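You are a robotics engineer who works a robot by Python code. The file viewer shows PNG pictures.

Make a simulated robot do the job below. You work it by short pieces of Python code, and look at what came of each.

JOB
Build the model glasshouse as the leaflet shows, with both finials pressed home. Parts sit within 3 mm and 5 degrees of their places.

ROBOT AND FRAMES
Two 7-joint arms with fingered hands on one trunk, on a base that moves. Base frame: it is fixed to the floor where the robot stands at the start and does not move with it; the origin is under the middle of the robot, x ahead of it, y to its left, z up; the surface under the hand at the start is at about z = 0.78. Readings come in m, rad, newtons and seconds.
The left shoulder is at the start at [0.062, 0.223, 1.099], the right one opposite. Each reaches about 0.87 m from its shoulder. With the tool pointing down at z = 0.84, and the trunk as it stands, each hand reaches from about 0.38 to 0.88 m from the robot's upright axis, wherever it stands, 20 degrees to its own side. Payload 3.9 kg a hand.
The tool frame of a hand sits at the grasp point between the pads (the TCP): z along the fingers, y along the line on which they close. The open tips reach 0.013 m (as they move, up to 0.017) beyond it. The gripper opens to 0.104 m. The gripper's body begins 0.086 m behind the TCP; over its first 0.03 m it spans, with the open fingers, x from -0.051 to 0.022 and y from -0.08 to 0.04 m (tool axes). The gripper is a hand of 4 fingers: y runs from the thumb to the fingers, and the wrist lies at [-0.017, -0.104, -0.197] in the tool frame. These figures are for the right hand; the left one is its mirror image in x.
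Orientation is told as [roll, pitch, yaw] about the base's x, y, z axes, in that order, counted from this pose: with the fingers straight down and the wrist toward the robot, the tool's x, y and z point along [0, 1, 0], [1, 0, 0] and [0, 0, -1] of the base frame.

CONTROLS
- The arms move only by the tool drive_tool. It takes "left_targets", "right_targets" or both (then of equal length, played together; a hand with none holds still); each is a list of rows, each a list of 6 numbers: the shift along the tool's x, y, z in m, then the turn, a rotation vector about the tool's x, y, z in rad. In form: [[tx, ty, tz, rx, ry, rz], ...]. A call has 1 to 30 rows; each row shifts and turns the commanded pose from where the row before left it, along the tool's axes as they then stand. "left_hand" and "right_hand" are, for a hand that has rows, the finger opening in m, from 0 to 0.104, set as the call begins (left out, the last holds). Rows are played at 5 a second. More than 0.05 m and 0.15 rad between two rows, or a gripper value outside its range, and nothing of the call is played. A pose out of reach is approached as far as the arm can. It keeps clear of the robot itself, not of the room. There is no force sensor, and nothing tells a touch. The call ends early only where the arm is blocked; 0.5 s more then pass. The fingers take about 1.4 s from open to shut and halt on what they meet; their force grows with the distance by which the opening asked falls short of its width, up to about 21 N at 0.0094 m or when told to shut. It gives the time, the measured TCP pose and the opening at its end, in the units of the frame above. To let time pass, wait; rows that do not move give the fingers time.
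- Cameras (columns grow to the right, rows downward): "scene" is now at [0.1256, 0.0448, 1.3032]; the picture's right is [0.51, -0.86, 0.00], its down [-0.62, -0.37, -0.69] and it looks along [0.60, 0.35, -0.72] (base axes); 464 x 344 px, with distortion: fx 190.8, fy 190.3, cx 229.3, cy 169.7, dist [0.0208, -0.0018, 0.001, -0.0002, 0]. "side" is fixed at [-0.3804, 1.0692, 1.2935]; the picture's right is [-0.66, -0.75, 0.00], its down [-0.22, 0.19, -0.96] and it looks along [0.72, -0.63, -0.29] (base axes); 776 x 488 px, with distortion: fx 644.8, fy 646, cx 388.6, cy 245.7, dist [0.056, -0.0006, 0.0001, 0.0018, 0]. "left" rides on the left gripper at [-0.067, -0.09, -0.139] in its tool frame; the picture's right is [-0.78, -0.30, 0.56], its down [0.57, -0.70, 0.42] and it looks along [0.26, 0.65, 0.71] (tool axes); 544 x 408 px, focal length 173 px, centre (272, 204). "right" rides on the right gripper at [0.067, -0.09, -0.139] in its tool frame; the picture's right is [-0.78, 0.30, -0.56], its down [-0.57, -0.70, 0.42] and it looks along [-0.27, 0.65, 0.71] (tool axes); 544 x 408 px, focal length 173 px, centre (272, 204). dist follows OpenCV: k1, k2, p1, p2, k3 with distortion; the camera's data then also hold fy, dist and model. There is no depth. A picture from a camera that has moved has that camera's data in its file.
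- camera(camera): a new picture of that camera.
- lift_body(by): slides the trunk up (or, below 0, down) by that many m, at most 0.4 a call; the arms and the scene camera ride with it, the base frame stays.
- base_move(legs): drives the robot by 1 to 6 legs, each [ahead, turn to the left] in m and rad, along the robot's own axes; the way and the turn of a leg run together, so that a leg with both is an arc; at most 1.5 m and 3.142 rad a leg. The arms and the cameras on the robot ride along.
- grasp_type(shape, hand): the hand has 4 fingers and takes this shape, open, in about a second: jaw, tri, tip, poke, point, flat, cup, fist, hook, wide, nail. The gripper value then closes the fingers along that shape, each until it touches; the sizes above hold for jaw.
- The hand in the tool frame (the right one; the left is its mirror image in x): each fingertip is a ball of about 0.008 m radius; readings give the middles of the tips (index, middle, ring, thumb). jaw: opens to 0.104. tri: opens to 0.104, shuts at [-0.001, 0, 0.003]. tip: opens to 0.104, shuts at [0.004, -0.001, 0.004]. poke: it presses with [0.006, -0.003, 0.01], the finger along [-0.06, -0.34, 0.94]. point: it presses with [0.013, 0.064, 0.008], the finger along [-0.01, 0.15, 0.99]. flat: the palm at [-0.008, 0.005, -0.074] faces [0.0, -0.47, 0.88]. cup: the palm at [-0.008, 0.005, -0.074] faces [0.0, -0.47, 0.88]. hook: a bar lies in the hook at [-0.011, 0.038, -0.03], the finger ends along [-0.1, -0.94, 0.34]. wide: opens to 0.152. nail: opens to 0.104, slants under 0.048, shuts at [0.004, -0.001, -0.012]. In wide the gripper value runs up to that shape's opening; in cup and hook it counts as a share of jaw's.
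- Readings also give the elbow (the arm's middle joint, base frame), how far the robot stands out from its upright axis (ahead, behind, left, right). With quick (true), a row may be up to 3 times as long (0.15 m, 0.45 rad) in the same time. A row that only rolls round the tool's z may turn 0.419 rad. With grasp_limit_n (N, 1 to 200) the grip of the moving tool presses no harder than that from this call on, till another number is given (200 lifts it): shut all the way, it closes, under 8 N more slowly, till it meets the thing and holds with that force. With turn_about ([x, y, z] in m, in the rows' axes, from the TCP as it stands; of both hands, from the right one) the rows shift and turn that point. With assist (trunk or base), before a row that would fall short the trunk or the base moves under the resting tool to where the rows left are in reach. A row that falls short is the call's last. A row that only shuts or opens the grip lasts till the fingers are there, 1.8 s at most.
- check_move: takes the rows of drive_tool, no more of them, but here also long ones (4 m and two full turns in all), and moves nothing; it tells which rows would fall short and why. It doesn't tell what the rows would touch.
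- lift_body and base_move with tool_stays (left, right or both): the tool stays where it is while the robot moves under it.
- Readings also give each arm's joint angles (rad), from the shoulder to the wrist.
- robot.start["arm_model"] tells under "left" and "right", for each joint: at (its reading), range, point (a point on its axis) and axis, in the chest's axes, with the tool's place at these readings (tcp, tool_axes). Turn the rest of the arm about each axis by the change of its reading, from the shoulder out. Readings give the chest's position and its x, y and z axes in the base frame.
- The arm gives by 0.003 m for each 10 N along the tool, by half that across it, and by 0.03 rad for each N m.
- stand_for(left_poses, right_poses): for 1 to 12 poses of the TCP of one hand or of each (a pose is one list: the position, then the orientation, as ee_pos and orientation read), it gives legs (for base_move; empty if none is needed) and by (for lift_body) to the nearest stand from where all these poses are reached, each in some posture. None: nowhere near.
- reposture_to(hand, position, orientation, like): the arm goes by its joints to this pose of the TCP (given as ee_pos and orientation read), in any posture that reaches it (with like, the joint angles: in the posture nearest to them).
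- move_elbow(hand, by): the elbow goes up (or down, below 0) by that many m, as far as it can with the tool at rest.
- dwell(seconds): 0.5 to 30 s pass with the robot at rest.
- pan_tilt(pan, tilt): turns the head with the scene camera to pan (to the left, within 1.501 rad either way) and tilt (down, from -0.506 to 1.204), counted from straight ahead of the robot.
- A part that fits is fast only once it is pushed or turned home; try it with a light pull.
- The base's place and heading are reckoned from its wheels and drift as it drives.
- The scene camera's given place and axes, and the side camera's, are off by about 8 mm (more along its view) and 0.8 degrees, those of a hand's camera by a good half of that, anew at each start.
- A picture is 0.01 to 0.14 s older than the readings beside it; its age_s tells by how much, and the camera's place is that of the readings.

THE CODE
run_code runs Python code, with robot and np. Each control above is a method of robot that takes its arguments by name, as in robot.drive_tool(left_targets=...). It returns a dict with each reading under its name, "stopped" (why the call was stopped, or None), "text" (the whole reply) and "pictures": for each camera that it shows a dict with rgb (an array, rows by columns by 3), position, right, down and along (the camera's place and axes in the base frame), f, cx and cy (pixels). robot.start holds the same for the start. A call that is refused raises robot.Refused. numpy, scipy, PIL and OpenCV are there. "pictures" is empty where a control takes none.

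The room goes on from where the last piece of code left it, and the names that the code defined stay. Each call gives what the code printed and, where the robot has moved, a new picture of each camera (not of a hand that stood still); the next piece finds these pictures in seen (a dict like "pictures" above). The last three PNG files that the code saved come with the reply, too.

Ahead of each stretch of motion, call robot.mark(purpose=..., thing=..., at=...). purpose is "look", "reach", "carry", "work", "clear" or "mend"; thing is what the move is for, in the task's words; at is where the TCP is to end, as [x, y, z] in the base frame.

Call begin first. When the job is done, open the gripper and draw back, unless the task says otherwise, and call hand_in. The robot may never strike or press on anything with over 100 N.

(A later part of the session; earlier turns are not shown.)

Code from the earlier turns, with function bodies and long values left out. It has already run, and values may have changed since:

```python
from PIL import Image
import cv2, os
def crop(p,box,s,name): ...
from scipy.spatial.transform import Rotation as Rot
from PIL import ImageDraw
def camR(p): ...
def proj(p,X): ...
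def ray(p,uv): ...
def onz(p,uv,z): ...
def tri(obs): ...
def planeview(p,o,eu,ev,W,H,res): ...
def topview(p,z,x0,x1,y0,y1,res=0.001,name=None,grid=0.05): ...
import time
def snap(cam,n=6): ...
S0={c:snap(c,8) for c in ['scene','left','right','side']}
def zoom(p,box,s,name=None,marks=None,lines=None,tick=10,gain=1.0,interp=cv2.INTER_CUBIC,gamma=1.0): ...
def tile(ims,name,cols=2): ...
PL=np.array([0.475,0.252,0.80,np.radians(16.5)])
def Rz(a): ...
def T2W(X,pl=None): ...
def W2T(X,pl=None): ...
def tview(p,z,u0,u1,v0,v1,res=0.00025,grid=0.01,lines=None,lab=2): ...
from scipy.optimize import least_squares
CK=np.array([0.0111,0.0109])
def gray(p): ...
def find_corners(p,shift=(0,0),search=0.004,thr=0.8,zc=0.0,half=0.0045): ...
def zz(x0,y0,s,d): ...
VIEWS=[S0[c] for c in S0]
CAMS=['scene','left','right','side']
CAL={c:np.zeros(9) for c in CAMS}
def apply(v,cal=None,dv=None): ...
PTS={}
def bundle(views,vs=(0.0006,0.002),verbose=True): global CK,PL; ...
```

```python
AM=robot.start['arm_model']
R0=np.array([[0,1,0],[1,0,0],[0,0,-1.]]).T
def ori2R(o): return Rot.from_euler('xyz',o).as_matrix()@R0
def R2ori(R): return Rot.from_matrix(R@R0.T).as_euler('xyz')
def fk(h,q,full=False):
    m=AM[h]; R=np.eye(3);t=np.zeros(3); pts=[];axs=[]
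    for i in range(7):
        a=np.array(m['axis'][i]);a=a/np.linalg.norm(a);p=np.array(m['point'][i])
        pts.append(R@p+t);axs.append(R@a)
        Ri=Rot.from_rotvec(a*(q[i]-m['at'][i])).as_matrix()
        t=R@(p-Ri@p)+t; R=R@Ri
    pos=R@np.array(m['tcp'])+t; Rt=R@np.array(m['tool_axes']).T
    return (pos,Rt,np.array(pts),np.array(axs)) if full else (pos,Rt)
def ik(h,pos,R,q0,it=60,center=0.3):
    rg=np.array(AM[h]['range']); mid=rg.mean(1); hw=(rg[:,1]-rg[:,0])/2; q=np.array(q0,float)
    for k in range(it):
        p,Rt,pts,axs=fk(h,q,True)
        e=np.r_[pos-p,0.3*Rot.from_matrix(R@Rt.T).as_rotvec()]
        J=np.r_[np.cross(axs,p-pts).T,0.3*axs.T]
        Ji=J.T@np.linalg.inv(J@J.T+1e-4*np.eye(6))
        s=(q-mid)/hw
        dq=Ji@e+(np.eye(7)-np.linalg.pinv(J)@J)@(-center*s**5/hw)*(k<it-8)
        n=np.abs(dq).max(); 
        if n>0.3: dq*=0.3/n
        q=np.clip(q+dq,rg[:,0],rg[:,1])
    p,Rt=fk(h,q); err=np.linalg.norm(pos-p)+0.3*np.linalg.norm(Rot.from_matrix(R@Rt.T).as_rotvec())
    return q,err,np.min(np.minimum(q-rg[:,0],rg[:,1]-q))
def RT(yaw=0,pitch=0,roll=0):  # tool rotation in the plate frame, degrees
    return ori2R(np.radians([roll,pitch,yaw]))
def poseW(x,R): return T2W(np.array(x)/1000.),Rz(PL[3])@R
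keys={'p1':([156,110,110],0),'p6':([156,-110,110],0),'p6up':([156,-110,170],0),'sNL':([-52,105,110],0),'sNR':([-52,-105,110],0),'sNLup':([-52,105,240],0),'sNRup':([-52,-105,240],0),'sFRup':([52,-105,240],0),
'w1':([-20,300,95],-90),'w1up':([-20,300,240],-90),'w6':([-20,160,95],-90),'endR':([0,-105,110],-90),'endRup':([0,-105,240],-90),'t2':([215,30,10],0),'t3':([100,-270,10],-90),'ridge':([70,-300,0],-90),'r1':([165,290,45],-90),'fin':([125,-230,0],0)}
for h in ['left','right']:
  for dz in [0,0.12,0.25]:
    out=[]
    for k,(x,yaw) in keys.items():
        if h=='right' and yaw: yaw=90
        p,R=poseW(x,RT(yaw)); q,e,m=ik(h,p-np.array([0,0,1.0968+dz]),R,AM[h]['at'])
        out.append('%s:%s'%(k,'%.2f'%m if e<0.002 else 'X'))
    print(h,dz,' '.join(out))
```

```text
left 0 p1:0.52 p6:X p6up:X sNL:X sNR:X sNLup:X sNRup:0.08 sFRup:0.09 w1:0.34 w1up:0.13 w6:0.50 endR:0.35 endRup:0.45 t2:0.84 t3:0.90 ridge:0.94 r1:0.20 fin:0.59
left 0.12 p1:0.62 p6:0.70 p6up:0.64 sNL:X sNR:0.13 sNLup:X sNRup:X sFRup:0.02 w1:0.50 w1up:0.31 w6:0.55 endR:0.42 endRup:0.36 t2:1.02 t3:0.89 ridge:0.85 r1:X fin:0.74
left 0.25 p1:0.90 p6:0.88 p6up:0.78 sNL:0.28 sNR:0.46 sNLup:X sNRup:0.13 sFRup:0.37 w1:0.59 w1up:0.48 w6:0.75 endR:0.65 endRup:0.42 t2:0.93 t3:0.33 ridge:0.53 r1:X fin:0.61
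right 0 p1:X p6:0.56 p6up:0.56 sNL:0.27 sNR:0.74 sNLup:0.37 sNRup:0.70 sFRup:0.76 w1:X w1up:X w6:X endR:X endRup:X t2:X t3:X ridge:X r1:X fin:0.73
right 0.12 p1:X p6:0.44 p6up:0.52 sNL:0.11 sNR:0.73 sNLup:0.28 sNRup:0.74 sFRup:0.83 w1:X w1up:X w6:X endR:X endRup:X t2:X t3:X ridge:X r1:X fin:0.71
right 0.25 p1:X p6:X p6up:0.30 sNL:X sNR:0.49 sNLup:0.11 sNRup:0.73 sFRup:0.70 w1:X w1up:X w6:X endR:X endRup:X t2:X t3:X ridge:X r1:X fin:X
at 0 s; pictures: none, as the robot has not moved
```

```python
from scipy.optimize import minimize
AMa={h:(np.array(AM[h]['axis'])/np.linalg.norm(AM[h]['axis'],axis=1,keepdims=True),np.array(AM[h]['point']),np.array(AM[h]['at']),np.array(AM[h]['tcp']),np.array(AM[h]['tool_axes']).T) for h in AM}
def _rod(a,t):
    K=np.array([[0,-a[2],a[1]],[a[2],0,-a[0]],[-a[1],a[0],0]]); return np.eye(3)+np.sin(t)*K+(1-np.cos(t))*K@K
def fk(h,q,full=False):
    A,Pp,at,tcp,TA=AMa[h]; R=np.eye(3);t=np.zeros(3); pts=np.zeros((7,3));axs=np.zeros((7,3))
    for i in range(7):
        pts[i]=R@Pp[i]+t;axs[i]=R@A[i]; Ri=_rod(A[i],q[i]-at[i]); t=R@(Pp[i]-Ri@Pp[i])+t; R=R@Ri
    return (R@tcp+t,R@TA,pts,axs) if full else (R@tcp+t,R@TA)
def _rv(R): return cv2.Rodrigues(R)[0].ravel()
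def ik(h,pos,R,q0,it=80,center=0.15):
    rg=np.array(AM[h]['range']); q=np.array(q0,float)
    for k in range(it):
        p,Rt,pts,axs=fk(h,q,True)
        e=np.r_[pos-p,0.3*_rv(R@Rt.T)]
        J=np.r_[np.cross(axs,p-pts).T,0.3*axs.T]
        lo=q-rg[:,0];hi=rg[:,1]-q
        w=np.clip(np.minimum(lo,hi)/0.3,0.02,1)
        g=np.exp(-lo/0.3)-np.exp(-hi/0.3)
        Jw=J*w; Ji=w[:,None]*Jw.T@np.linalg.inv(Jw@Jw.T+2e-5*np.eye(6))
        n=np.linalg.svd(J)[2][-1]
        dq=Ji@e+n*(n@g)*center*(k<it-15)*3
        m=np.abs(dq).max()
        if m>0.25: dq*=0.25/m
        q=np.clip(q+dq,rg[:,0],rg[:,1])
    p,Rt=fk(h,q); err=np.linalg.norm(pos-p)+0.3*np.linalg.norm(_rv(R@Rt.T))
    return q,err,np.min(np.minimum(q-rg[:,0],rg[:,1]-q))
def evalstand(h,x,y,th,dz,keys,show=False):
    out=[]
    for k,(xx,o) in keys.items():
        p,R=poseW(xx,RT(*o) if isinstance(o,tuple) else RT(o)); B=Rz(th)
        q,e,m=ik(h,B.T@(p-np.array([x,y,1.0968+dz])),B.T@R,AM[h]['at'])
        out.append('%s:%s'%(k,'%.2f(%d)'%(m,np.argmin(np.minimum(q-np.array(AM[h]['range'])[:,0],np.array(AM[h]['range'])[:,1]-q))) if e<0.002 else 'X'))
    return ' '.join(out)
keysR={k:(x,90 if y else 0) for k,(x,y) in keys.items() if k not in('w1','w1up','w6','r1')}
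for st in [(0,0,0,0.1),(0,0,0,0.22),(-0.06,0,0,0.15),(-0.05,-0.01,0.3,0.1),(-0.05,-0.01,0.5,0.1),(-0.03,-0.01,0.5,0.2)]:
    print(st); print('  L',evalstand('left',*st,keys)); print('  R',evalstand('right',*st,keysR))
```

```text
(0, 0, 0, 0.1)
  L p1:0.59(3) p6:0.70(3) p6up:0.63(3) sNL:X sNR:X sNLup:X sNRup:0.00(3) sFRup:0.03(1) w1:0.52(5) w1up:0.29(5) w6:0.54(3) endR:0.40(3) endRup:0.36(3) t2:1.01(3) t3:0.98(1) ridge:0.95(1) r1:X fin:X
  R p1:X p6:0.47(1) p6up:0.54(1) sNL:0.14(1) sNR:0.79(3) sNLup:0.30(1) sNRup:0.75(3) sFRup:0.84(1) endR:X endRup:X t2:X t3:X ridge:0.05(4) fin:0.75(1)
(0, 0, 0, 0.22)
  L p1:0.81(3) p6:0.85(5) p6up:0.77(5) sNL:0.20(3) sNR:X sNLup:X sNRup:X sFRup:X w1:0.68(5) w1up:0.48(5) w6:0.70(3) endR:0.57(3) endRup:0.39(3) t2:1.10(3) t3:0.72(1) ridge:0.70(1) r1:X fin:X
  R p1:X p6:0.18(3) p6up:0.37(1) sNL:X sNR:0.56(4) sNLup:0.15(1) sNRup:0.78(3) sFRup:0.73(1) endR:0.15(2) endRup:X t2:X t3:X ridge:X fin:0.39(3)
(-0.06, 0, 0, 0.15)
  L p1:0.90(3) p6:0.86(5) p6up:0.81(5) sNL:0.16(3) sNR:X sNLup:0.01(3) sNRup:0.00(1) sFRup:0.45(3) w1:0.61(5) w1up:0.43(5) w6:0.77(3) endR:0.69(3) endRup:0.59(3) t2:1.00(3) t3:X ridge:0.41(3) r1:X fin:0.76(1)
  R p1:X p6:X p6up:X sNL:0.06(1) sNR:0.74(4) sNLup:0.23(1) sNRup:0.92(1) sFRup:0.73(1) endR:0.12(2) endRup:X t2:X t3:X ridge:X fin:X
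(-0.05, -0.01, 0.3, 0.1)
  L p1:0.99(5) p6:0.85(1) p6up:0.87(5) sNL:0.04(1) sNR:X sNLup:0.12(3) sNRup:X sFRup:X w1:0.54(5) w1up:0.39(5) w6:0.73(5) endR:0.90(3) endRup:0.81(5) t2:0.68(3) t3:X ridge:X r1:X fin:X
  R p1:X p6:0.76(6) p6up:0.72(6) sNL:0.51(1) sNR:0.67(3) sNLup:0.64(1) sNRup:0.64(3) sFRup:0.88(5) endR:X endRup:X t2:X t3:0.04(4) ridge:0.05(2) fin:0.83(6)
(-0.05, -0.01, 0.5, 0.1)
  L p1:0.96(1) p6:X p6up:X sNL:X sNR:X sNLup:0.00(1) sNRup:X sFRup:X w1:0.50(5) w1up:0.36(5) w6:0.71(5) endR:0.84(1) endRup:0.79(5) t2:X t3:X ridge:X r1:X fin:X
  R p1:X p6:0.92(6) p6up:0.86(6) sNL:0.77(1) sNR:0.49(3) sNLup:0.71(5) sNRup:0.46(3) sFRup:0.82(5) endR:0.00(2) endRup:X t2:X t3:0.04(2) ridge:0.02(2) fin:0.74(4)
(-0.03, -0.01, 0.5, 0.2)
  L p1:0.88(1) p6:X p6up:X sNL:X sNR:X sNLup:X sNRup:X sFRup:X w1:0.57(5) w1up:0.49(5) w6:0.79(5) endR:X endRup:0.93(5) t2:X t3:X ridge:X r1:X fin:X
  R p1:X p6:0.79(4) p6up:0.85(4) sNL:0.62(1) sNR:0.48(4) sNLup:0.76(5) sNRup:0.42(3) sFRup:0.77(3) endR:0.06(2) endRup:0.00(2) t2:X t3:0.10(2) ridge:0.09(2) fin:0.56(4)
at 0 s; pictures: none, as the robot has not moved
```

```python
def rodb(a,t):
    K=np.array([[0,-a[2],a[1]],[a[2],0,-a[0]],[-a[1],a[0],0]]); return np.eye(3)+np.sin(t)[:,None,None]*K+(1-np.cos(t))[:,None,None]*(K@K)
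def fkb(h,Q):
    A,Pp,at,tcp,TA=AMa[h]; n=len(Q); R=np.tile(np.eye(3),(n,1,1));t=np.zeros((n,3)); pts=np.zeros((n,7,3));axs=np.zeros((n,7,3))
    for i in range(7):
        pts[:,i]=R@Pp[i]+t;axs[:,i]=R@A[i]; Ri=rodb(A[i],Q[:,i]-at[i]); t=np.einsum('nij,nj->ni',R,Pp[i]-Ri@Pp[i])+t; R=R@Ri
    return R@tcp+t,R@TA,pts,axs
def ikb(h,pos,R,Q0,it=70):
    rg=np.array(AM[h]['range']); Q=np.array(Q0,float).copy()
    for k in range(it):
        p,Rt,pts,axs=fkb(h,Q)
        e=np.c_[pos-p,0.3*Rot.from_matrix(R@Rt.transpose(0,2,1)).as_rotvec()]
        J=np.concatenate([np.cross(axs,p[:,None]-pts),0.3*axs],2).transpose(0,2,1)
        lo=Q-rg[:,0];hi=rg[:,1]-Q
        Ji=J.transpose(0,2,1)@np.linalg.inv(J@J.transpose(0,2,1)+(1e-3 if k<it-20 else 2e-5)*np.eye(6))
        n=np.linalg.svd(J)[2][:,-1]; g=np.exp(-lo/0.3)-np.exp(-hi/0.3)
        dq=np.einsum('nij,nj->ni',Ji,e)+n*(n*g).sum(1,keepdims=True)*0.25*(k<it-12)
        m=np.abs(dq).max(1,keepdims=True); dq*=np.minimum(1,0.25/np.maximum(m,1e-9))
        Q=np.clip(Q+dq,rg[:,0],rg[:,1])
    p,Rt,pts,axs=fkb(h,Q); err=np.linalg.norm(pos-p,axis=1)+0.3*np.linalg.norm(Rot.from_matrix(R@Rt.transpose(0,2,1)).as_rotvec(),axis=1)
    return Q,err,np.minimum(Q-rg[:,0],rg[:,1]-Q)
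mir=np.array([1,1,-1,1,-1,-1,-1])
SEED={'left':[np.array(AM['left']['at']),np.array(AM['right']['at'])*mir,np.array([0.6,0.7,0.8,1.4,1.6,-1.3,0.3])]}
SEED['right']=[s*mir for s in SEED['left']]
def Rty(R,deg): return R@Rot.from_rotvec([0,np.radians(deg),0]).as_matrix()
KL={'p1':([156,110,110],RT(0)),'p3':([156,22,150],RT(0)),'p6':([156,-110,110],RT(0)),'sNL':([-52,105,110],RT(0)),'bNLup':([-52,52,240],RT(0)),'bNL':([-52,52,110],RT(0)),'bNRup':([-52,-52,240],RT(0)),'bNR':([-52,-52,110],RT(0)),
'w1':([-20,300,95],RT(-90)),'w1up':([-20,300,200],RT(-90)),'endR':([0,-105,110],RT(-90)),'t2':([215,30,10],RT(0)),'t3':([100,-270,10],RT(-90)),'rdg':([70,-300,0],RT(-90)),'r1':([165,290,42],RT(-90)),'r1t':([165,290,42],Rty(RT(-90),25)),'r4':([165,175,42],RT(-90)),'roofF':([-35,-52,185],RT(0,25)),'roofB':([35,-52,185],RT(0,-25)),'fin':([125,-230,0],RT(0))}
KR={'p6':([156,-110,110],RT(0)),'p4':([156,-22,110],RT(0)),'sNR':([-52,-105,110],RT(0)),'sNM':([-52,0,110],RT(0)),'t3':([100,-270,10],RT(90)),'rdg':([70,-300,0],RT(90)),'tR':([0,-105,160],RT(90)),'fin':([125,-230,0],RT(0)),'finL':([0,110,190],RT(0))}
def scan(h,st,K):
    x,y,th,dz=st;B=Rz(th);ps=[];Rs=[];Q=[]
    for k,(xx,R) in K.items():
        p,R=poseW(xx,R)
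        for s in SEED[h]: ps.append(B.T@(p-[x,y,1.0968+dz]));Rs.append(B.T@R);Q.append(s)
    Q,e,M=ikb(h,np.array(ps),np.array(Rs),np.array(Q)); m=np.where(e<0.002,M.min(1),-1).reshape(len(K),-1)
    return m.max(1)
print(' '*28+' '.join('%5s'%k for k in KL),'|',' '.join('%5s'%k for k in KR))
for x,y,th in [(0,0,0),(-0.05,0,0),(-0.1,0,0),(-0.03,0,0.15),(0,0,0.29),(-0.04,-0.005,0.29),(0,0,0.45),(-0.03,0.1,0.29)]:
  for dz in [0,0.12,0.24]:
    st=(x,y,th,dz); f=lambda m:' '.join('%5s'%('%.2f'%a if a>=0 else 'X') for a in m)
    print('%-28s'%str(st)+f(scan('left',st,KL)),'|',f(scan('right',st,KR)))
```

```text
p1    p3    p6   sNL bNLup   bNL bNRup   bNR    w1  w1up  endR    t2    t3   rdg    r1   r1t    r4 roofF roofB   fin |    p6    p4   sNR   sNM    t3   rdg    tR   fin  finL
(0, 0, 0, 0)                 0.54  0.52  0.55     X     X     X     X     X  0.36  0.20  0.36  0.84  0.96  1.01     X  0.66  0.50  0.22  0.07  0.63 |  0.56  0.17  0.74  0.62  0.39  0.69  0.84  0.73  0.23
(0, 0, 0, 0.12)              0.66  0.60  0.71     X     X  0.00     X  0.12  0.55  0.38  0.43  1.03  0.93  0.90     X  0.73  0.57  0.14  0.18  0.76 |  0.44     X  0.73  0.47     X  0.25  0.81  0.72  0.12
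(0, 0, 0, 0.24)              0.89  0.80  0.87  0.26     X  0.27  0.11  0.37  0.65  0.57  0.64  1.00  0.58  0.60     X     X     X  0.27  0.43  0.68 |     X     X  0.52  0.31     X     X  0.67  0.16     X
(-0.05, 0, 0, 0)             0.71  0.63  0.58     X  0.06     X  0.15     X  0.42  0.27  0.56  0.92  0.93  0.92     X  0.63  0.41  0.36  0.20  0.71 |  0.14     X  0.87  0.62     X     X  0.77  0.47  0.14
(-0.05, 0, 0, 0.12)          0.82  0.77  0.78  0.11     X  0.13  0.07  0.24  0.56  0.44  0.63  1.10  0.71  0.73     X  0.68     X  0.33  0.33  0.82 |     X     X  0.76  0.49     X     X  0.70  0.34  0.06
(-0.05, 0, 0, 0.24)          1.06  0.97  0.97  0.38  0.11  0.39  0.22  0.50  0.63  0.57  0.83  0.61     X     X     X     X     X  0.45  0.57  0.50 |     X     X  0.56  0.32     X     X  0.54     X     X
(-0.1, 0, 0, 0)              0.84  0.65  0.63  0.12  0.22  0.10  0.21  0.17  0.42  0.28  0.78  0.98     X  0.59     X  0.43     X  0.51  0.37  0.82 |     X     X  0.92  0.60     X     X  0.43  0.06     X
(-0.1, 0, 0, 0.12)           0.97  0.86  0.86  0.26  0.10  0.27  0.17  0.38  0.53  0.44  0.84  0.76     X     X     X     X     X  0.53  0.49  0.66 |     X     X  0.80  0.47     X     X  0.37     X     X
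(-0.1, 0, 0, 0.24)           1.16  1.03  0.90  0.51  0.25  0.53  0.35  0.64  0.59  0.54  1.01     X     X     X     X     X     X  0.64  0.72     X |     X     X  0.63  0.30     X     X     X     X     X
(-0.03, 0, 0.15, 0)          0.75  0.63  0.60     X  0.10     X  0.13  0.04  0.45  0.30  0.60  0.92  0.73  0.72     X  0.65  0.39  0.41  0.25  0.75 |  0.64  0.43  0.69  0.79  0.47  0.73  0.85  0.72  0.42
(-0.03, 0, 0.15, 0.12)       0.85  0.82  0.80  0.14     X  0.17  0.04  0.28  0.57  0.46  0.68  1.04     X  0.48     X  0.65     X  0.37  0.38  0.65 |  0.66  0.23  0.71  0.66     X  0.34  0.92  0.77  0.33
(-0.03, 0, 0.15, 0.24)       1.10  0.97  0.88  0.41  0.15  0.43  0.26  0.54  0.63  0.58  0.88  0.46     X     X     X     X     X  0.50  0.61     X |  0.26     X  0.50  0.50     X     X  0.86  0.33  0.18
(0, 0, 0.29, 0)              0.75  0.64  0.62     X  0.11     X  0.09  0.04  0.45  0.31  0.61  0.93  0.59  0.58     X  0.66  0.40  0.42  0.26  0.69 |  0.86  0.80  0.49  0.74  0.82  0.84  0.72  0.81  0.63
(0, 0, 0.29, 0.12)           0.85  0.82  0.81  0.15     X  0.17  0.04  0.30  0.57  0.47  0.68  0.94     X  0.30     X  0.69     X  0.38  0.39  0.51 |  0.86  0.69  0.55  0.80  0.74  0.90  0.78  0.65  0.53
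(0, 0, 0.29, 0.24)           1.11  0.97  0.77  0.41  0.15  0.43  0.27  0.55  0.64  0.58  0.89  0.43     X     X     X     X     X  0.51  0.62     X |  0.76  0.47  0.45  0.59     X  0.34  0.92  0.58  0.39
(-0.04, -0.005, 0.29, 0)     0.83  0.67  0.68  0.10  0.22  0.10  0.22  0.19  0.43  0.30  0.80  0.99     X     X     X  0.55     X  0.58  0.39  0.58 |  0.72  0.68  0.60  0.76  0.68  0.77  0.82  0.78  0.60
(-0.04, -0.005, 0.29, 0.12)  0.97  0.87  0.84  0.26  0.09  0.29  0.18  0.38  0.54  0.45  0.86  0.73     X     X     X     X     X  0.55  0.51  0.35 |  0.80  0.56  0.65  0.79  0.30  0.59  0.89  0.79  0.52
(-0.04, -0.005, 0.29, 0.24)  1.05  1.00  0.65  0.52  0.27  0.55  0.37  0.66  0.60  0.55  0.97     X     X     X     X     X     X  0.66  0.74     X |  0.57     X  0.47  0.60     X     X  1.05  0.59  0.38
(0, 0, 0.45, 0)              0.84  0.69  0.72  0.08  0.12  0.08  0.21  0.18  0.44  0.32  0.78  0.87     X     X     X  0.63     X  0.58  0.37  0.43 |  0.88  0.86  0.35  0.64  0.87  0.88  0.66  0.75  0.65
(0, 0, 0.45, 0.12)           0.96  0.87  0.71  0.25  0.08  0.28  0.17  0.38  0.55  0.46  0.85  0.68     X     X     X     X     X  0.54  0.50  0.20 |  0.80  0.85  0.41  0.70  0.97  1.00  0.74  0.56  0.74
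(0, 0, 0.45, 0.24)           0.95  0.88  0.52  0.51  0.26  0.54  0.36  0.66  0.62  0.56  0.85     X     X     X     X     X     X  0.65  0.72     X |  0.68  0.75  0.39  0.57  0.50  0.67  0.89  0.42  0.61
(-0.03, 0.1, 0.29, 0)        0.65  0.62  0.67     X  0.09  0.04  0.29  0.24  0.58  0.45  0.76  0.90     X     X  0.32  0.83  0.57  0.61  0.27  0.27 |  0.74  0.85  0.30  0.49  0.69  0.71  0.84  0.68  0.70
(-0.03, 0.1, 0.29, 0.12)     0.85  0.77  0.66  0.22  0.04  0.30  0.24  0.39  0.70  0.60  0.84  0.74     X     X     X  0.92  0.35  0.58  0.52     X |  0.86  0.86  0.34  0.55  0.59  0.74  0.94  0.74  0.80
(-0.03, 0.1, 0.29, 0.24)     0.99  0.89  0.46  0.48  0.27  0.55  0.37  0.58  0.78  0.71  0.82     X     X     X     X  0.49     X  0.68  0.72     X |  0.74  0.76  0.27  0.45     X     X  1.09  0.69  0.73
at 0 s; pictures: none, as the robot has not moved
```

```python
LOG=[]
def show(r,keys=('ee_pos','orientation','grip_width','joint angles','elbow')):
    LOG.append({k:v for k,v in r.items() if k!='pictures'})
    print('t',r.get('clock'),'stopped',r['stopped'],'chest',r.get('chest position'),'base',r.get('robot x, y, heading'))
    for h in('left','right'): print(' ',h,*[np.round(r[h+'_'+k],4) for k in keys if h+'_'+k in r])
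robot.mark(purpose='reach',thing='posts',at=[0.43,0.155,1.034])
r=robot.base_move(legs=[[-0.05,0.291]]); print(r['text']); show(r)
```

```text
clock: 1.9
left_ee_pos: [0.1297, 0.5536, 1.0604]
left_orientation: [0.0, -0.001, 0.286]
left_grip_width: 0.1035
left_shape: jaw
left_fingertips: [[-0.0123, 0.0587, 0.0023], [0.0103, 0.0604, 0.0039], [0.0354, 0.0605, -0.0003], [-0.0003, -0.0602, 0.0006]]
left_joint angles: [-0.408, 1.051, 1.197, 2.327, 1.539, -1.796, 0.209]
left_elbow: [-0.1883, 0.4548, 0.9894]
right_ee_pos: [0.4322, 0.1543, 1.0358]
right_orientation: [-0.001, -0.001, 0.285]
right_grip_width: 0.1035
right_shape: jaw
right_fingertips: [[0.0119, 0.0591, 0.0036], [-0.0112, 0.06, 0.0044], [-0.0347, 0.0608, -0.0001], [0.0001, -0.0605, 0.0009]]
right_joint angles: [1.597, 0.845, -1.018, 1.82, -1.95, 1.646, -1.887]
right_elbow: [0.3839, -0.225, 1.1777]
trunk travel left (down, up): [-0.55, 0.39]
robot x, y, heading: [-0.0499, -0.0057, 0.286]
stands out: [0.583, 0.242, 0.546, 0.398]
chest position: [-0.0487, -0.0061, 1.0969]
chest axes: [[0.9592, 0.2827, -0.0003], [-0.2827, 0.9592, 0.0001], [0.0003, 0.0, 1.0]]
head pan, tilt: [0.534, 0.805]
t 1.9 stopped None chest [-0.0487, -0.0061, 1.0969] base [-0.0499, -0.0057, 0.286]
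  left [0.1297 0.5536 1.0604] [ 0.    -0.001  0.286] 0.1035 [-0.408  1.051  1.197  2.327  1.539 -1.796  0.209] [-0.1883  0.4548  0.9894]
  right [0.4322 0.1543 1.0358] [-0.001 -0.001  0.285] 0.1035 [ 1.597  0.845 -1.018  1.82  -1.95   1.646 -1.887] [ 0.3839 -0.225   1.1777]
at 2 s; pictures: scene, right, left, side
```

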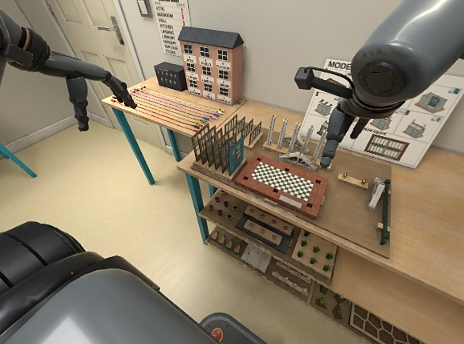

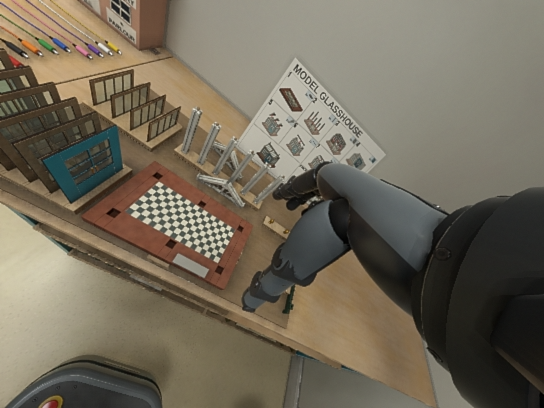

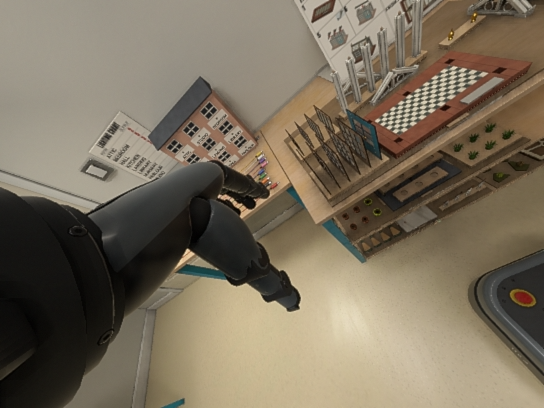

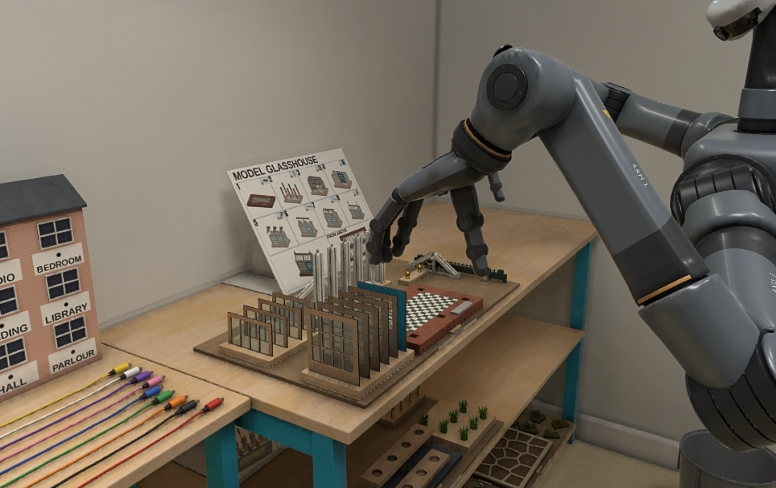

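```python
# ---- everything below: plate frame, mm ----
PLS=[np.r_[PL[:3]*1000,PL[3]],np.r_[PL[:3]*1000,PL[3]]]; EP=1
CKm=CK*1000
for c in CAMS: CAL[c][:3]*=1000
def P2W(X,pl=None):
    pl=PLS[EP] if pl is None else pl; return np.array(X,float)@Rz(pl[3]).T+pl[:3]
def W2P(X,pl=None):
    pl=PLS[EP] if pl is None else pl; return (np.array(X,float)-pl[:3])@Rz(pl[3])
for v in VIEWS:
    v['nom']=(v['nom'][0]*1000,)+v['nom'][1:]; v['ep']=0; v['dv'][:3]*=1000
def apply(v,cal=None,dv=None,pls=None):
    cal=CAL[v['cam']] if cal is None else cal
    dv=v.get('dv',np.zeros(6)) if dv is None else dv
    pl=(PLS if pls is None else pls)[v['ep']]
    pos,R,f,cx,cy,fy=v['nom']
    R2=cv2.Rodrigues(cal[3:6]+dv[3:])[0].T@R@Rz(pl[3])
    q={'position':W2P(pos+(cal[:3]+dv[:3])@R,pl),'right':R2[0],'down':R2[1],'along':R2[2],'f':f+cal[6],'fy':fy+cal[6],'cx':cx+cal[7],'cy':cy+cal[8]}
    if 'dist' in v: q['dist']=v['dist']
    return q
def camR(p): return np.array([p['right'],p['down'],p['along']],float)
def orth(R):
    U,_,Vt=np.linalg.svd(R); return U@Vt
for v in VIEWS: v.update(apply(v))
def find_corners(p,shift=(0,0),search=3.5,thr=0.8,half=4.3):
    res=0.25; U=65;V=120
    q=dict(p); q['rgb']=gray(p)
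    im=planeview(q,[U+shift[0],V+shift[1],0],[0,-1,0],[-1,0,0],int(2*V/res),int(2*U/res),res)
    h=int(half/res); g=np.arange(-h,h+1)
    t=(np.tanh(g/3.0)[:,None]*np.tanh(g/3.0)[None,:]).astype(np.float32)
    C=cv2.matchTemplate(im,t,cv2.TM_CCOEFF_NORMED); s=int(search/res); out=[]
    for i in range(-3,4):
        for j in range(-8,9):
            sg=1 if (i+j)%2 else -1
            r0=int(round((U-i*CKm[0])/res))-h;c0=int(round((V-j*CKm[1])/res))-h
            w=sg*C[r0-s:r0+s+1,c0-s:c0+s+1]
            a,b=np.unravel_index(np.argmax(w),w.shape)
            if w[a,b]<thr or a in(0,2*s) or b in(0,2*s): continue
            patch=im[r0-s+a:r0-s+a+2*h+1,c0-s+b:c0-s+b+2*h+1]
            if patch.min()<=0 or patch.std()<5: continue
            da=0.5*(w[a-1,b]-w[a+1,b])/(w[a-1,b]-2*w[a,b]+w[a+1,b]); db=0.5*(w[a,b-1]-w[a,b+1])/(w[a,b-1]-2*w[a,b]+w[a,b+1])
            u=U+shift[0]-(r0-s+a+da+h)*res; v=V+shift[1]-(c0-s+b+db+h)*res
            uv=proj(p,[u,v,0])[0]
            out.append([i,j,uv[0],uv[1],w[a,b],u-i*CKm[0],v-j*CKm[1]])
    return np.array(out).reshape(-1,7)
def tview(p,z,u0,u1,v0,v1,res=0.25,grid=10,lines=None,lab=2):
    W=int((v1-v0)/res);H=int((u1-u0)/res)
    im=Image.fromarray(planeview(p,[u1,v1,z],[0,-1,0],[-1,0,0],W,H,res)); d=ImageDraw.Draw(im)
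    for k in range(int(np.ceil(u0/grid)),int(np.floor(u1/grid))+1):
        y=(u1-k*grid)/res; d.line([(0,y),(8,y)],fill=(255,255,0))
        if k%lab==0: d.text((10,y-5),'%d'%round(k*grid),fill=(255,255,0))
    for k in range(int(np.ceil(v0/grid)),int(np.floor(v1/grid))+1):
        x=(v1-k*grid)/res; d.line([(x,0),(x,8)],fill=(255,255,0))
        if k%lab==0: d.text((x-8,10),'%d'%round(k*grid),fill=(255,255,0))
    if lines:
        for L in lines: d.line([((v1-q[1])/res,(u1-q[0])/res) for q in L],fill=(0,255,0))
    return im
def planeview(p,o,eu,ev,W,H,res):
    u,v=np.meshgrid(np.arange(W),np.arange(H))
    X=np.array(o,float)+u.reshape(-1,1)*res*np.array(eu)+v.reshape(-1,1)*res*np.array(ev)
    q=proj(p,X).astype(np.float32)
    q[((X-p['position'])@camR(p)[2])<10]=-100
    return cv2.remap(p['rgb'],q[:,0].reshape(H,W),q[:,1].reshape(H,W),cv2.INTER_CUBIC)
def grab(cam,n=5):
    v=snap(cam,n); v['cam']=cam; v['ep']=0 if cam=='side' else EP
    v['nom']=(np.array(v['position'],float)*1000,orth(camR(v)),v['f'],v['cx'],v['cy'],v.get('fy',v['f'])); v['dv']=np.zeros(6); v['pts']={}; v['ck']=np.zeros((0,7))
    v['read']=LOG[-1]; v.update(apply(v)); return v
V1={c:grab(c,6) for c in ['scene','left','right']}
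for c in V1:
    k=find_corners(V1[c],thr=0.7); V1[c]['ck']=k; print(c,len(k),k[:,4].mean(),k[:,5:].mean(0),k[:,5:].std(0))
tile([tview(V1[c],0,-110,110,-170,170,0.4) for c in V1],'a.png')
S0['left']['read']=S0['right']['read']=S0['scene']['read']=S0['side']['read']={k:v for k,v in robot.start.items() if k!='pictures'}
for v in [S0['left'],V1['left'],S0['right'],V1['right']]:
    h=v['cam'];Rt=ori2R(v['read'][h+'_orientation']); print(h,(v['nom'][0]-1000*np.array(v['read'][h+'_ee_pos']))@Rt,(v['nom'][1]@Rt).ravel())
```

```text
scene 119 0.9125322088473985 [ 0.7655 -0.4637] [0.4492 0.2382]
left 119 0.935500249642284 [-0.9004 -1.6112] [0.2838 0.1981]
right 119 0.9733604738692275 [-1.7737  1.0279] [0.1198 0.2332]
left [ -67.9897  -89.6321 -139.7   ] [-0.7765 -0.2952  0.5566  0.5714 -0.7021  0.4248  0.2654  0.6479  0.714 ]
left [ -67.8994  -89.0377 -140.3891] [-0.7754 -0.2989  0.5562  0.5738 -0.7012  0.4231  0.2636  0.6473  0.7152]
right [  67.7122  -87.8678 -140.4   ] [-0.7749  0.296  -0.5585 -0.5731 -0.7017  0.4232 -0.2666  0.6481  0.7134]
right [  67.4469  -90.4123 -138.358 ] [-0.7759  0.2984 -0.5558 -0.5734 -0.701   0.4241 -0.263   0.6478  0.715 ]
at 2 s; pictures: a.png
```

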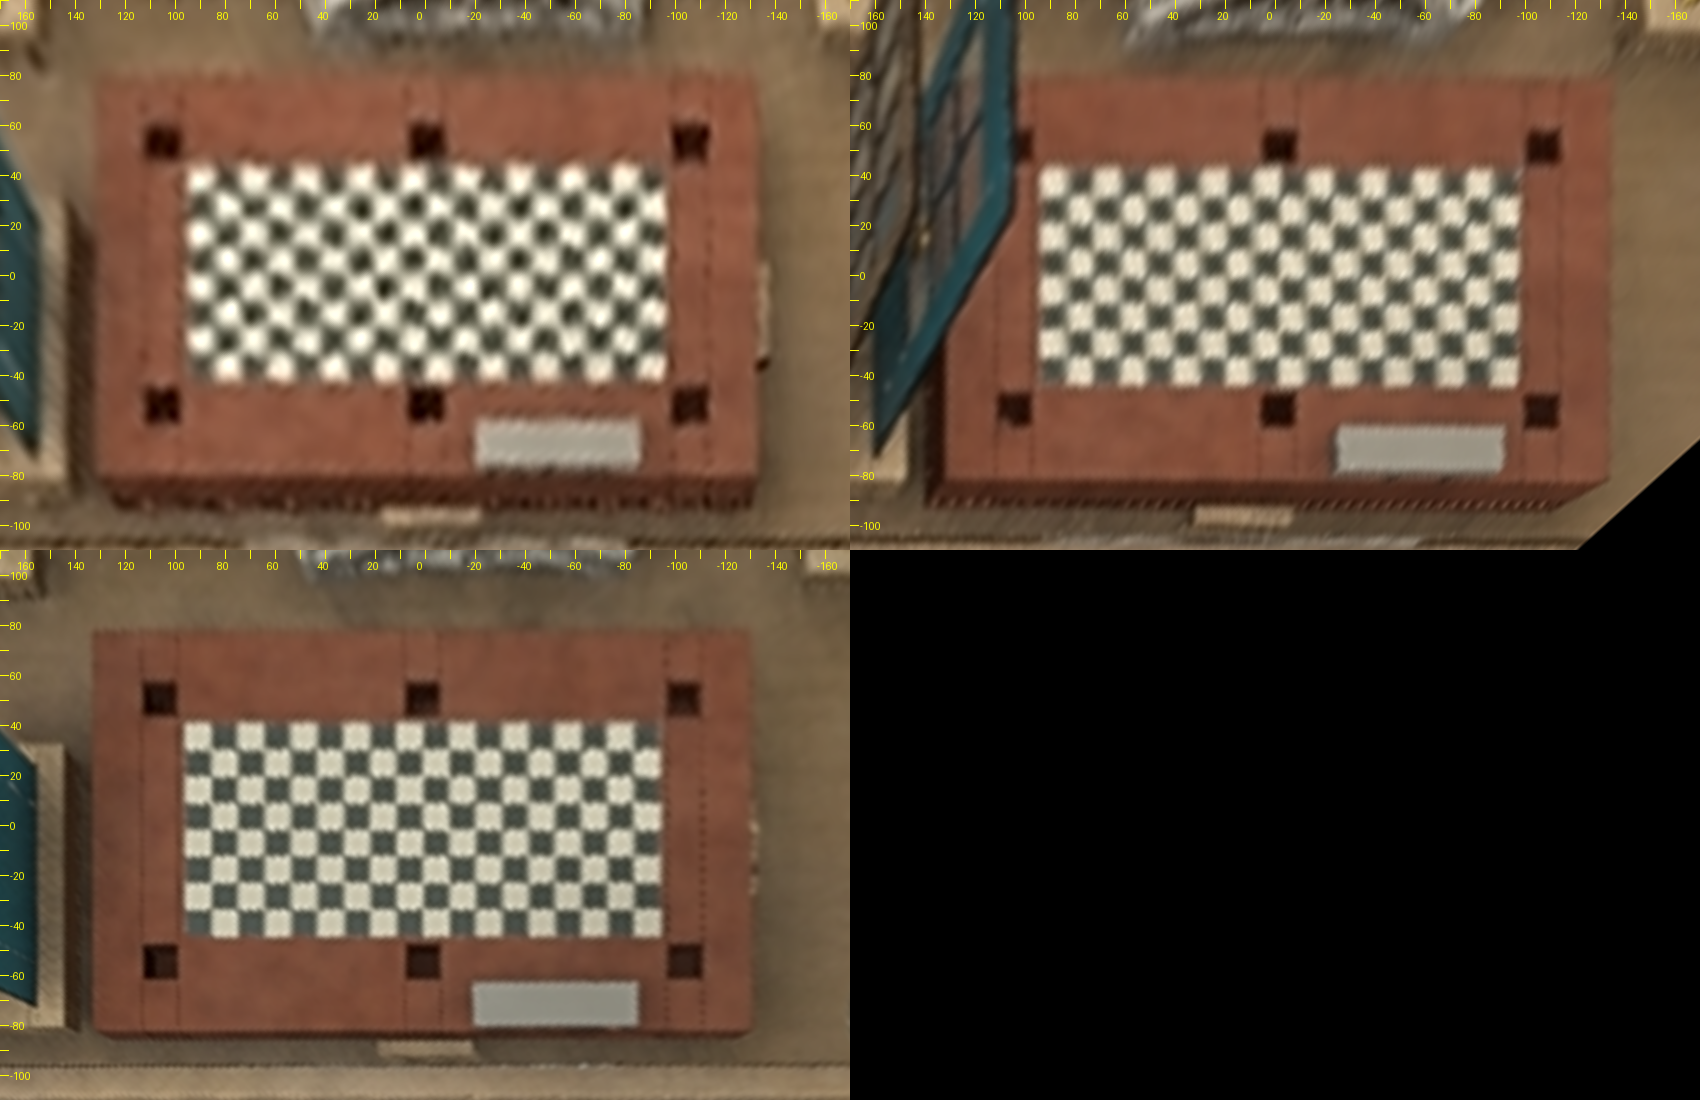

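```python
MOUNT={'right':(np.array([67.4,-89.6,-139.4]),orth(np.array([[-0.7757,0.297,-0.5568],[-0.573,-0.7015,0.4238],[-0.2647,0.6478,0.7144]])))}
MOUNT['left']=(MOUNT['right'][0]*[-1,1,1],orth(MOUNT['right'][1]*np.array([[1,-1,-1],[-1,1,1],[-1,1,1]])))
print(MOUNT['left'],np.linalg.det(MOUNT['left'][1]))
def read_pose(rd,h): return 1000*np.array(rd[h+'_ee_pos'],float),ori2R(rd[h+'_orientation'])
def fuse_nom(v,cmd=None):
    # tool pose from the TCP reading and the camera reading (and the command), as nominal for a hand camera
    h=v['cam']; 
    if 'raw' not in v: v['raw']=v['nom']
    p1,R1=read_pose(v['read'],h); mp,mR=MOUNT[h]
    R2=v['raw'][1].T@mR
    Rm=orth(2*R1+R2); p2=v['raw'][0]-Rm@mp
    pm=(p1+p2)/2
    v['toolread']=(pm,Rm)
    v['nom']=(pm+Rm@mp,mR@Rm.T)+v['raw'][2:]
for v in [S0['left'],V1['left'],S0['right'],V1['right']]: fuse_nom(v)
VIEWS+=list(V1.values())
from scipy.sparse import lil_matrix
def bundle(views,vs=(0.6,0.0015),verbose=True,extra=None):
    global CKm
    names=sorted({k for v in views for k in v.get('pts',{})}); names=[k for k in names if sum(k in v.get('pts',{}) for v in views)>1]
    X0=np.array([tri([(apply(v),v['pts'][k]) for v in views if k in v.get('pts',{})])[0] for k in names]).reshape(-1,3)
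    nv=len(views); ne=len(PLS); o=4*ne+2
    x0=np.r_[np.concatenate(PLS),CKm,np.concatenate([CAL[c] for c in CAMS]),np.concatenate([v['dv'] for v in views]),X0.ravel()]
    def unpack(x): return x[:4*ne].reshape(ne,4),x[o-2:o],{c:x[o+9*i:o+9+9*i] for i,c in enumerate(CAMS)},x[o+36:o+36+6*nv].reshape(nv,6),x[o+36+6*nv:].reshape(-1,3)
    IDS=[[i for i,n in enumerate(names) if n in v['pts']] for v in views]
    OB=[np.array([v['pts'][names[i]] for i in ids]).reshape(-1,2) for v,ids in zip(views,IDS)]
    def res(x,split=False):
        pls,ck,cal,dvs,X=unpack(x); out=[];info=[]
        for v,dv,ids,ob in zip(views,dvs,IDS,OB):
            q=apply(v,cal[v['cam']],dv,pls); k=v['ck']
            e=proj(q,np.c_[k[:,0]*ck[0],k[:,1]*ck[1],np.zeros(len(k))])-k[:,2:4]
            out.append(e.ravel()/(0.3 if v['cam']=='side' else 0.15))
            e2=proj(q,X[ids].reshape(-1,3))-ob
            out.append(e2.ravel()/0.4); info.append((e,e2,[names[i] for i in ids]))
            s=0.01 if v['cam']=='side' else 1.3 if v['cam']=='scene' else 1
            out.append(dv[:3]/vs[0]/s); out.append(dv[3:]/vs[1]/s)
        for c in CAMS:
            s=0.55 if c in('left','right') else 1
            out+= [cal[c][:3]/(np.array([5,5,8])*s),cal[c][3:6]/(0.009*s),[cal[c][6]/(0.2 if s<1 else 0.5)],(cal[c][7:9]+0.4)/0.3]
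        for e_ in range(1,ne): out.append((pls[e_]-pls[e_-1])/[5,5,0.2,0.01])
        if extra: out.append(extra(pls,ck,cal))
        return info if split else np.concatenate(out)
    r=least_squares(res,x0,loss='soft_l1',f_scale=2.0,x_scale='jac',max_nfev=25)
    pls,ck,cal,dvs,X=unpack(r.x); CKm=ck.copy()
    for e_ in range(ne): PLS[e_]=pls[e_].copy()
    for c in CAMS: CAL[c]=cal[c].copy()
    for v,dv in zip(views,dvs): v['dv']=dv.copy(); v.update(apply(v))
    for n,x in zip(names,X): PTS[n]=x
    if verbose:
        cov=np.linalg.pinv(r.jac.T@r.jac,rcond=1e-14); sd=np.sqrt(np.diag(cov))
        print('PLS',PLS,'sd',sd[4*ne-4:4*ne],'CK',CKm,sd[o-2:o])
        for i,c in enumerate(CAMS): print(c,CAL[c],'sd',sd[o+9*i:o+3+9*i])
        for v,(e,e2,nn) in zip(views,res(r.x,True)):
            print(v['cam'],len(e),'rms %.2f'%(np.sqrt((e**2).mean()) if len(e) else 0),'dv',np.round(v['dv']*[1,1,1,1e3,1e3,1e3],1),[(n,np.round(a,1).tolist()) for n,a in zip(nn,e2) if np.abs(a).max()>0.7])
t=time.time();bundle(VIEWS);print(time.time()-t)
for k in ['p1','p2','p3','p4','p5','p6']: print(k,PTS[k])
# commanded poses (base frame, mm)
CMD={}
for h in('left','right'):
    p0=S0[h]['toolread'][0]; p1=V1[h]['toolread'][0]
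    B=Rz(0.286); b=np.array([-49.3,-5.9,0])
    CMD[h]=((B@p0+b+p1)/2,B@R0); print(h,B@p0+b,p1,W2P(CMD[h][0]))
```

```text
(array([ -67.4,  -89.6, -139.4]), array([[-0.7757, -0.2971,  0.5568],
       [ 0.5729, -0.7015,  0.4238],
       [ 0.2647,  0.6478,  0.7144]])) 1.0
PLS [array([467.3697, 256.858 , 809.7622,   0.2903]), array([467.4422, 256.4877, 809.7767,   0.2899])] sd [3.5211 2.2827 3.6647 0.0031] CK [10.666  10.5986] [0.0687 0.0667]
scene [ 6.3885  4.3382  7.7813 -0.0083 -0.0106  0.0038  0.2298 -0.5427 -0.4302] sd [2.7165 2.362  3.3194]
left [ 0.9984  0.5659 -2.7241 -0.0054  0.0009 -0.0029 -0.0205 -0.3457 -0.5326] sd [2.026  1.9845 2.8649]
right [-0.0371 -1.1112 -4.904  -0.0001 -0.0005  0.0044 -0.0027 -0.5091 -0.4102] sd [2.2024 2.0475 3.2076]
side [-6.3656  0.3884  0.9922  0.0003 -0.0007 -0.0054 -0.0103 -0.3858 -0.4027] sd [3.8059 2.9424 6.3477]
scene 119 rms 0.06 dv [ 0.2 -0.   0.1 -0.3 -0.2 -0.1] [('r1tn', [-0.0, 0.7]), ('w1tn', [-0.8, -0.6])]
left 119 rms 0.06 dv [-0.   0.1 -0.2  0.3  0.2  0. ] [('p6', [0.5, 0.9])]
right 90 rms 0.07 dv [ 0.  -0.1  0.   0.5 -0.3  0.4] []
side 87 rms 0.22 dv [-0.  0.  0.  0. -0. -0.] []
scene 119 rms 0.08 dv [-0.1  0.1  0.  -0.  -0.3  0.3] []
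left 119 rms 0.07 dv [ 0.1 -0.1  0.2 -0.7 -0.1 -0.3] []
right 119 rms 0.05 dv [-0.   0.  -0.1 -0.5  0.2 -0. ] []
5.347588539123535
p1 [155.6004 109.4826 123.3804]
p2 [156.1249  66.2555 123.5177]
p3 [156.7373  22.3134 122.917 ]
p4 [156.0737 -22.7424 123.234 ]
p5 [156.2532 -66.2487 123.8069]
p6 [ 156.1101 -110.6967  123.5995]
left [ 129.6082  554.6599 1060.3562] [ 130.0349  553.4092 1060.8729] [-238.4668  381.6483  250.8378]
right [ 430.6817  154.6305 1034.9319] [ 431.7938  154.2534 1035.2578] [-63.8665 -87.4367 225.3181]
at 2 s; pictures: none, as the robot has not moved
```

```python
from scipy.spatial.transform import Slerp
def cmdP(h): return W2P(CMD[h][0]),Rz(PLS[EP][3]).T@CMD[h][1]
def plan(h,wps,vmax=42,acc=16,blend=25,n=None):
    p0,R0_=cmdP(h); Ps=[p0];Rs=[R0_];Vs=[]
    for w in wps:
        Ps.append(np.array(w[0],float)); Rs.append(Rs[-1] if len(w)<2 or w[1] is None else w[1]); Vs.append(w[2] if len(w)>2 else vmax)
    Ps=np.array(Ps); m=len(Vs); N=200; s=np.linspace(0,m,m*N+1); idx=np.minimum(s.astype(int),m-1)
    X=Ps[idx]+(Ps[idx+1]-Ps[idx])*(s-idx)[:,None]; L=np.linalg.norm(np.diff(Ps,axis=0),axis=1)
    for k in range(1,m):
        b=blend[k-1] if hasattr(blend,'__len__') else blend
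        b=min(b,0.48*L[k-1],0.48*L[k])
        if b<0.05: continue
        i0=int(round((k-b/L[k-1])*N));i1=int(round((k+b/L[k])*N)); ik_=k*N
        t=np.r_[np.linspace(0,0.5,ik_-i0+1)[:-1],np.linspace(0.5,1,i1-ik_+1)][:,None]
        X[i0:i1+1]=(1-t)**2*X[i0].copy()+2*t*(1-t)*Ps[k]+t*t*X[i1].copy()
    sl=Slerp(np.arange(m+1),Rot.from_matrix(np.array(Rs))); RR=sl(s)
    ds=np.maximum(np.maximum(np.linalg.norm(np.diff(X,axis=0),axis=1),310*(RR[:-1].inv()*RR[1:]).magnitude()),1e-9)
    vl=np.array(Vs,float)[idx]; v=np.minimum(vl,np.r_[vl[0],vl[:-1]]); v[0]=v[-1]=0
    for i in range(1,len(v)): v[i]=min(v[i],np.sqrt(v[i-1]**2+2*acc*ds[i-1]))
    for i in range(len(v)-2,-1,-1): v[i]=min(v[i],np.sqrt(v[i+1]**2+2*acc*ds[i]))
    T=np.r_[0,np.cumsum(2*ds/(v[:-1]+v[1:]))]
    n=max(int(np.ceil(T[-1])),n or 1); si=np.interp(np.linspace(0,T[-1],n+1),T,s)
    Xs=np.stack([np.interp(si,s,X[:,j]) for j in range(3)],1); Rr=sl(np.clip(si,0,m)).as_matrix()
    rows=[np.r_[Rr[i].T@(Xs[i+1]-Xs[i])/1000,_rv(Rr[i].T@Rr[i+1])].tolist() for i in range(n)]
    return rows
def advance(h,rows):
    p,R=CMD[h]
    for r_ in rows: p=p+R@np.array(r_[:3])*1000; R=R@cv2.Rodrigues(np.array(r_[3:],float))[0]
    CMD[h]=(p,R)
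def status(r):
    LOG.append({k:v for k,v in r.items() if k!='pictures'}); LOG[-1]['cmd']=dict(CMD)
    print('t',r.get('clock'),'stopped',r['stopped'],'chest z',r['chest position'][2])
    for h in('left','right'):
        p,R=read_pose(r,h); pc,Rc=CMD[h]; Z=Rz(PLS[EP][3])
        print(' ',h,'cmd',np.round(W2P(pc),1),'read-cmd',np.round((p-pc)@Z,1),'mrad',np.round(1000*_rv(R@Rc.T)@Z,0),'grip',r[h+'_grip_width'],'q',np.round(r[h+'_joint angles'],2))
def drive(L=None,R=None,lh=None,rh=None,quiet=False,**kw):
    n=max(len(L or []),len(R or [])); pad=lambda a:a+[[0.]*6]*(n-len(a))
    L=pad(L) if L else None; R=pad(R) if R else None
    for i in range(0,n,30):
        a=dict(kw)
        if L: a['left_targets']=L[i:i+30]
        if R: a['right_targets']=R[i:i+30]
        if lh is not None and i==0: a['left_hand']=lh/1000
        if rh is not None and i==0: a['right_hand']=rh/1000
        r=robot.drive_tool(**a)
        if L: advance('left',L[i:i+30])
        if R: advance('right',R[i:i+30])
        if r['stopped']: print('STOPPED',r['text']); break
    if quiet: LOG.append({k:v for k,v in r.items() if k!='pictures'}); LOG[-1]['cmd']=dict(CMD)
    else: status(r)
    return r
def go(h,wps,grip=None,limit=None,quiet=False,**kw):
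    rows=plan(h,wps,**kw); a={} if limit is None else {'grasp_limit_n':limit}
    return drive(L=rows,lh=grip,quiet=quiet,**a) if h=='left' else drive(R=rows,rh=grip,quiet=quiet,**a)
def grip(h,w,limit=None,quiet=False,n=1):
    a={} if limit is None else {'grasp_limit_n':limit}; rows=[[0.]*6]*n
    return drive(L=rows,lh=w,quiet=quiet,**a) if h=='left' else drive(R=rows,rh=w,quiet=quiet,**a)
def mark(purpose,thing,at): robot.mark(purpose=purpose,thing=thing,at=[round(float(a),4) for a in P2W(at)/1000])
def check(h,wps,**kw):
    rows=plan(h,wps,**kw); r=robot.check_move(**{h+'_targets':rows[:30]}); print(len(rows),r['text']); return r
wp=[([156,-108,165],RT(0))]
check('right',wp)
mark('reach','post',wp[-1][0])
r=robot.grasp_type(shape='tri',hand='right'); status(r)
r=go('right',wp,grip=42); print(r['right_fingertips'])
```

```text
9 every row is in reach
right fingertips at the last pose, as now bent (base frame): [[0.701, 0.225, 0.972], [0.708, 0.204, 0.971], [0.715, 0.181, 0.975], [0.59, 0.18, 0.974]]
t 2.8 stopped None chest z 1.0969
  left cmd [-238.5  381.6  250.8] read-cmd [ 0.  -1.3 -0.2] mrad [-0. -1.  0.] grip 0.1035 q [-0.41  1.05  1.2   2.33  1.54 -1.8   0.21]
  right cmd [-63.9 -87.4 225.3] read-cmd [ 0.5  0.7 -0.2] mrad [-3. -1.  2.] grip 0.1039 q [ 1.6   0.84 -1.02  1.82 -1.95  1.65 -1.89]
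t 5.1 stopped None chest z 1.0969
  left cmd [-238.5  381.6  250.8] read-cmd [ 0.2 -1.3 -0.2] mrad [-0. -1.  0.] grip 0.1035 q [-0.41  1.05  1.2   2.33  1.54 -1.8   0.21]
  right cmd [ 156. -108.  165.] read-cmd [ 1.5 -0.   2.1] mrad [-3.  1. -2.] grip 0.0414 q [ 1.57  0.54 -1.11  0.92 -2.04  1.25 -2.42]
[[0.0095, 0.0277, 0.004], [-0.0106, 0.0289, 0.0035], [-0.0305, -0.0068, -0.054], [0.0003, -0.0304, 0.0035]]
at 5 s; pictures: scene, right, side
```

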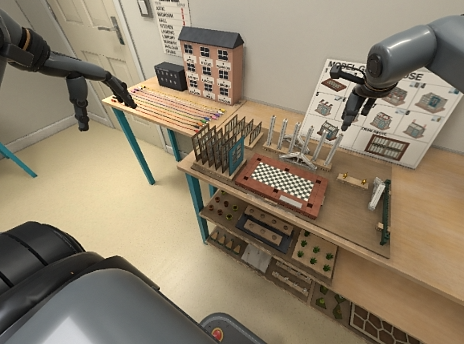

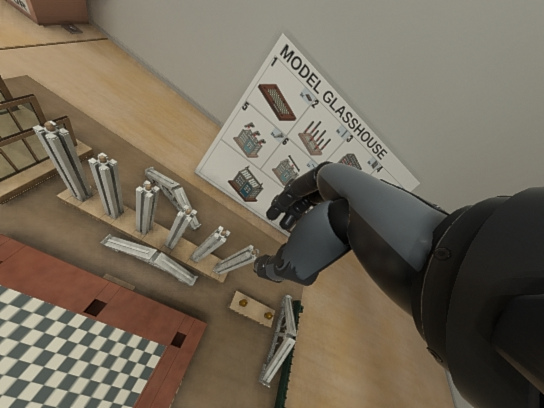

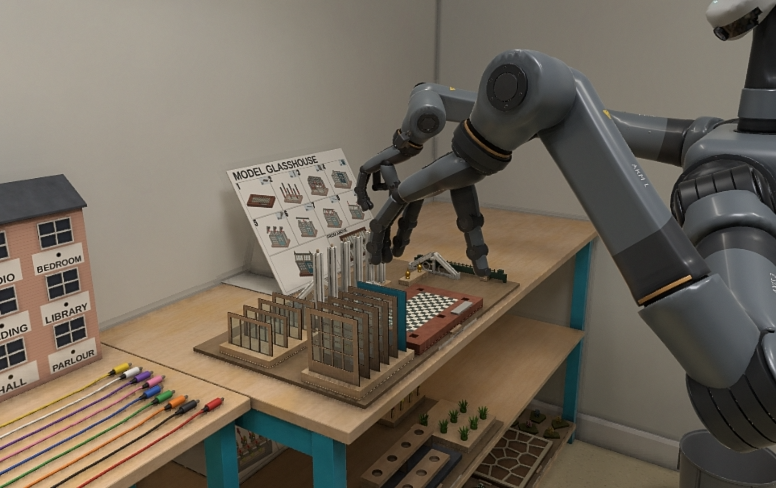

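```python
def grabh(h,n=5,thr=0.8):
    v=grab(h,n); fuse_nom(v); v.update(apply(v)); v['ck']=find_corners(v,thr=thr); k=v['ck']
    if len(k): print(h,'corners',len(k),np.round(k[:,5:].mean(0),2),np.round(k[:,5:].std(0),2))
    return v
v=grabh('right',8); VR2=v
zoom(v,(20,110,290,300),6,'a.png')
zoom(v,(190,25,430,235),7,'b.png')
zoom(v,(210,240,330,408),9,'c.png')
```

```text
right corners 60 [-1.23 -0.84] [0.11 0.08]
at 5 s; pictures: a.png, b.png, c.png
```

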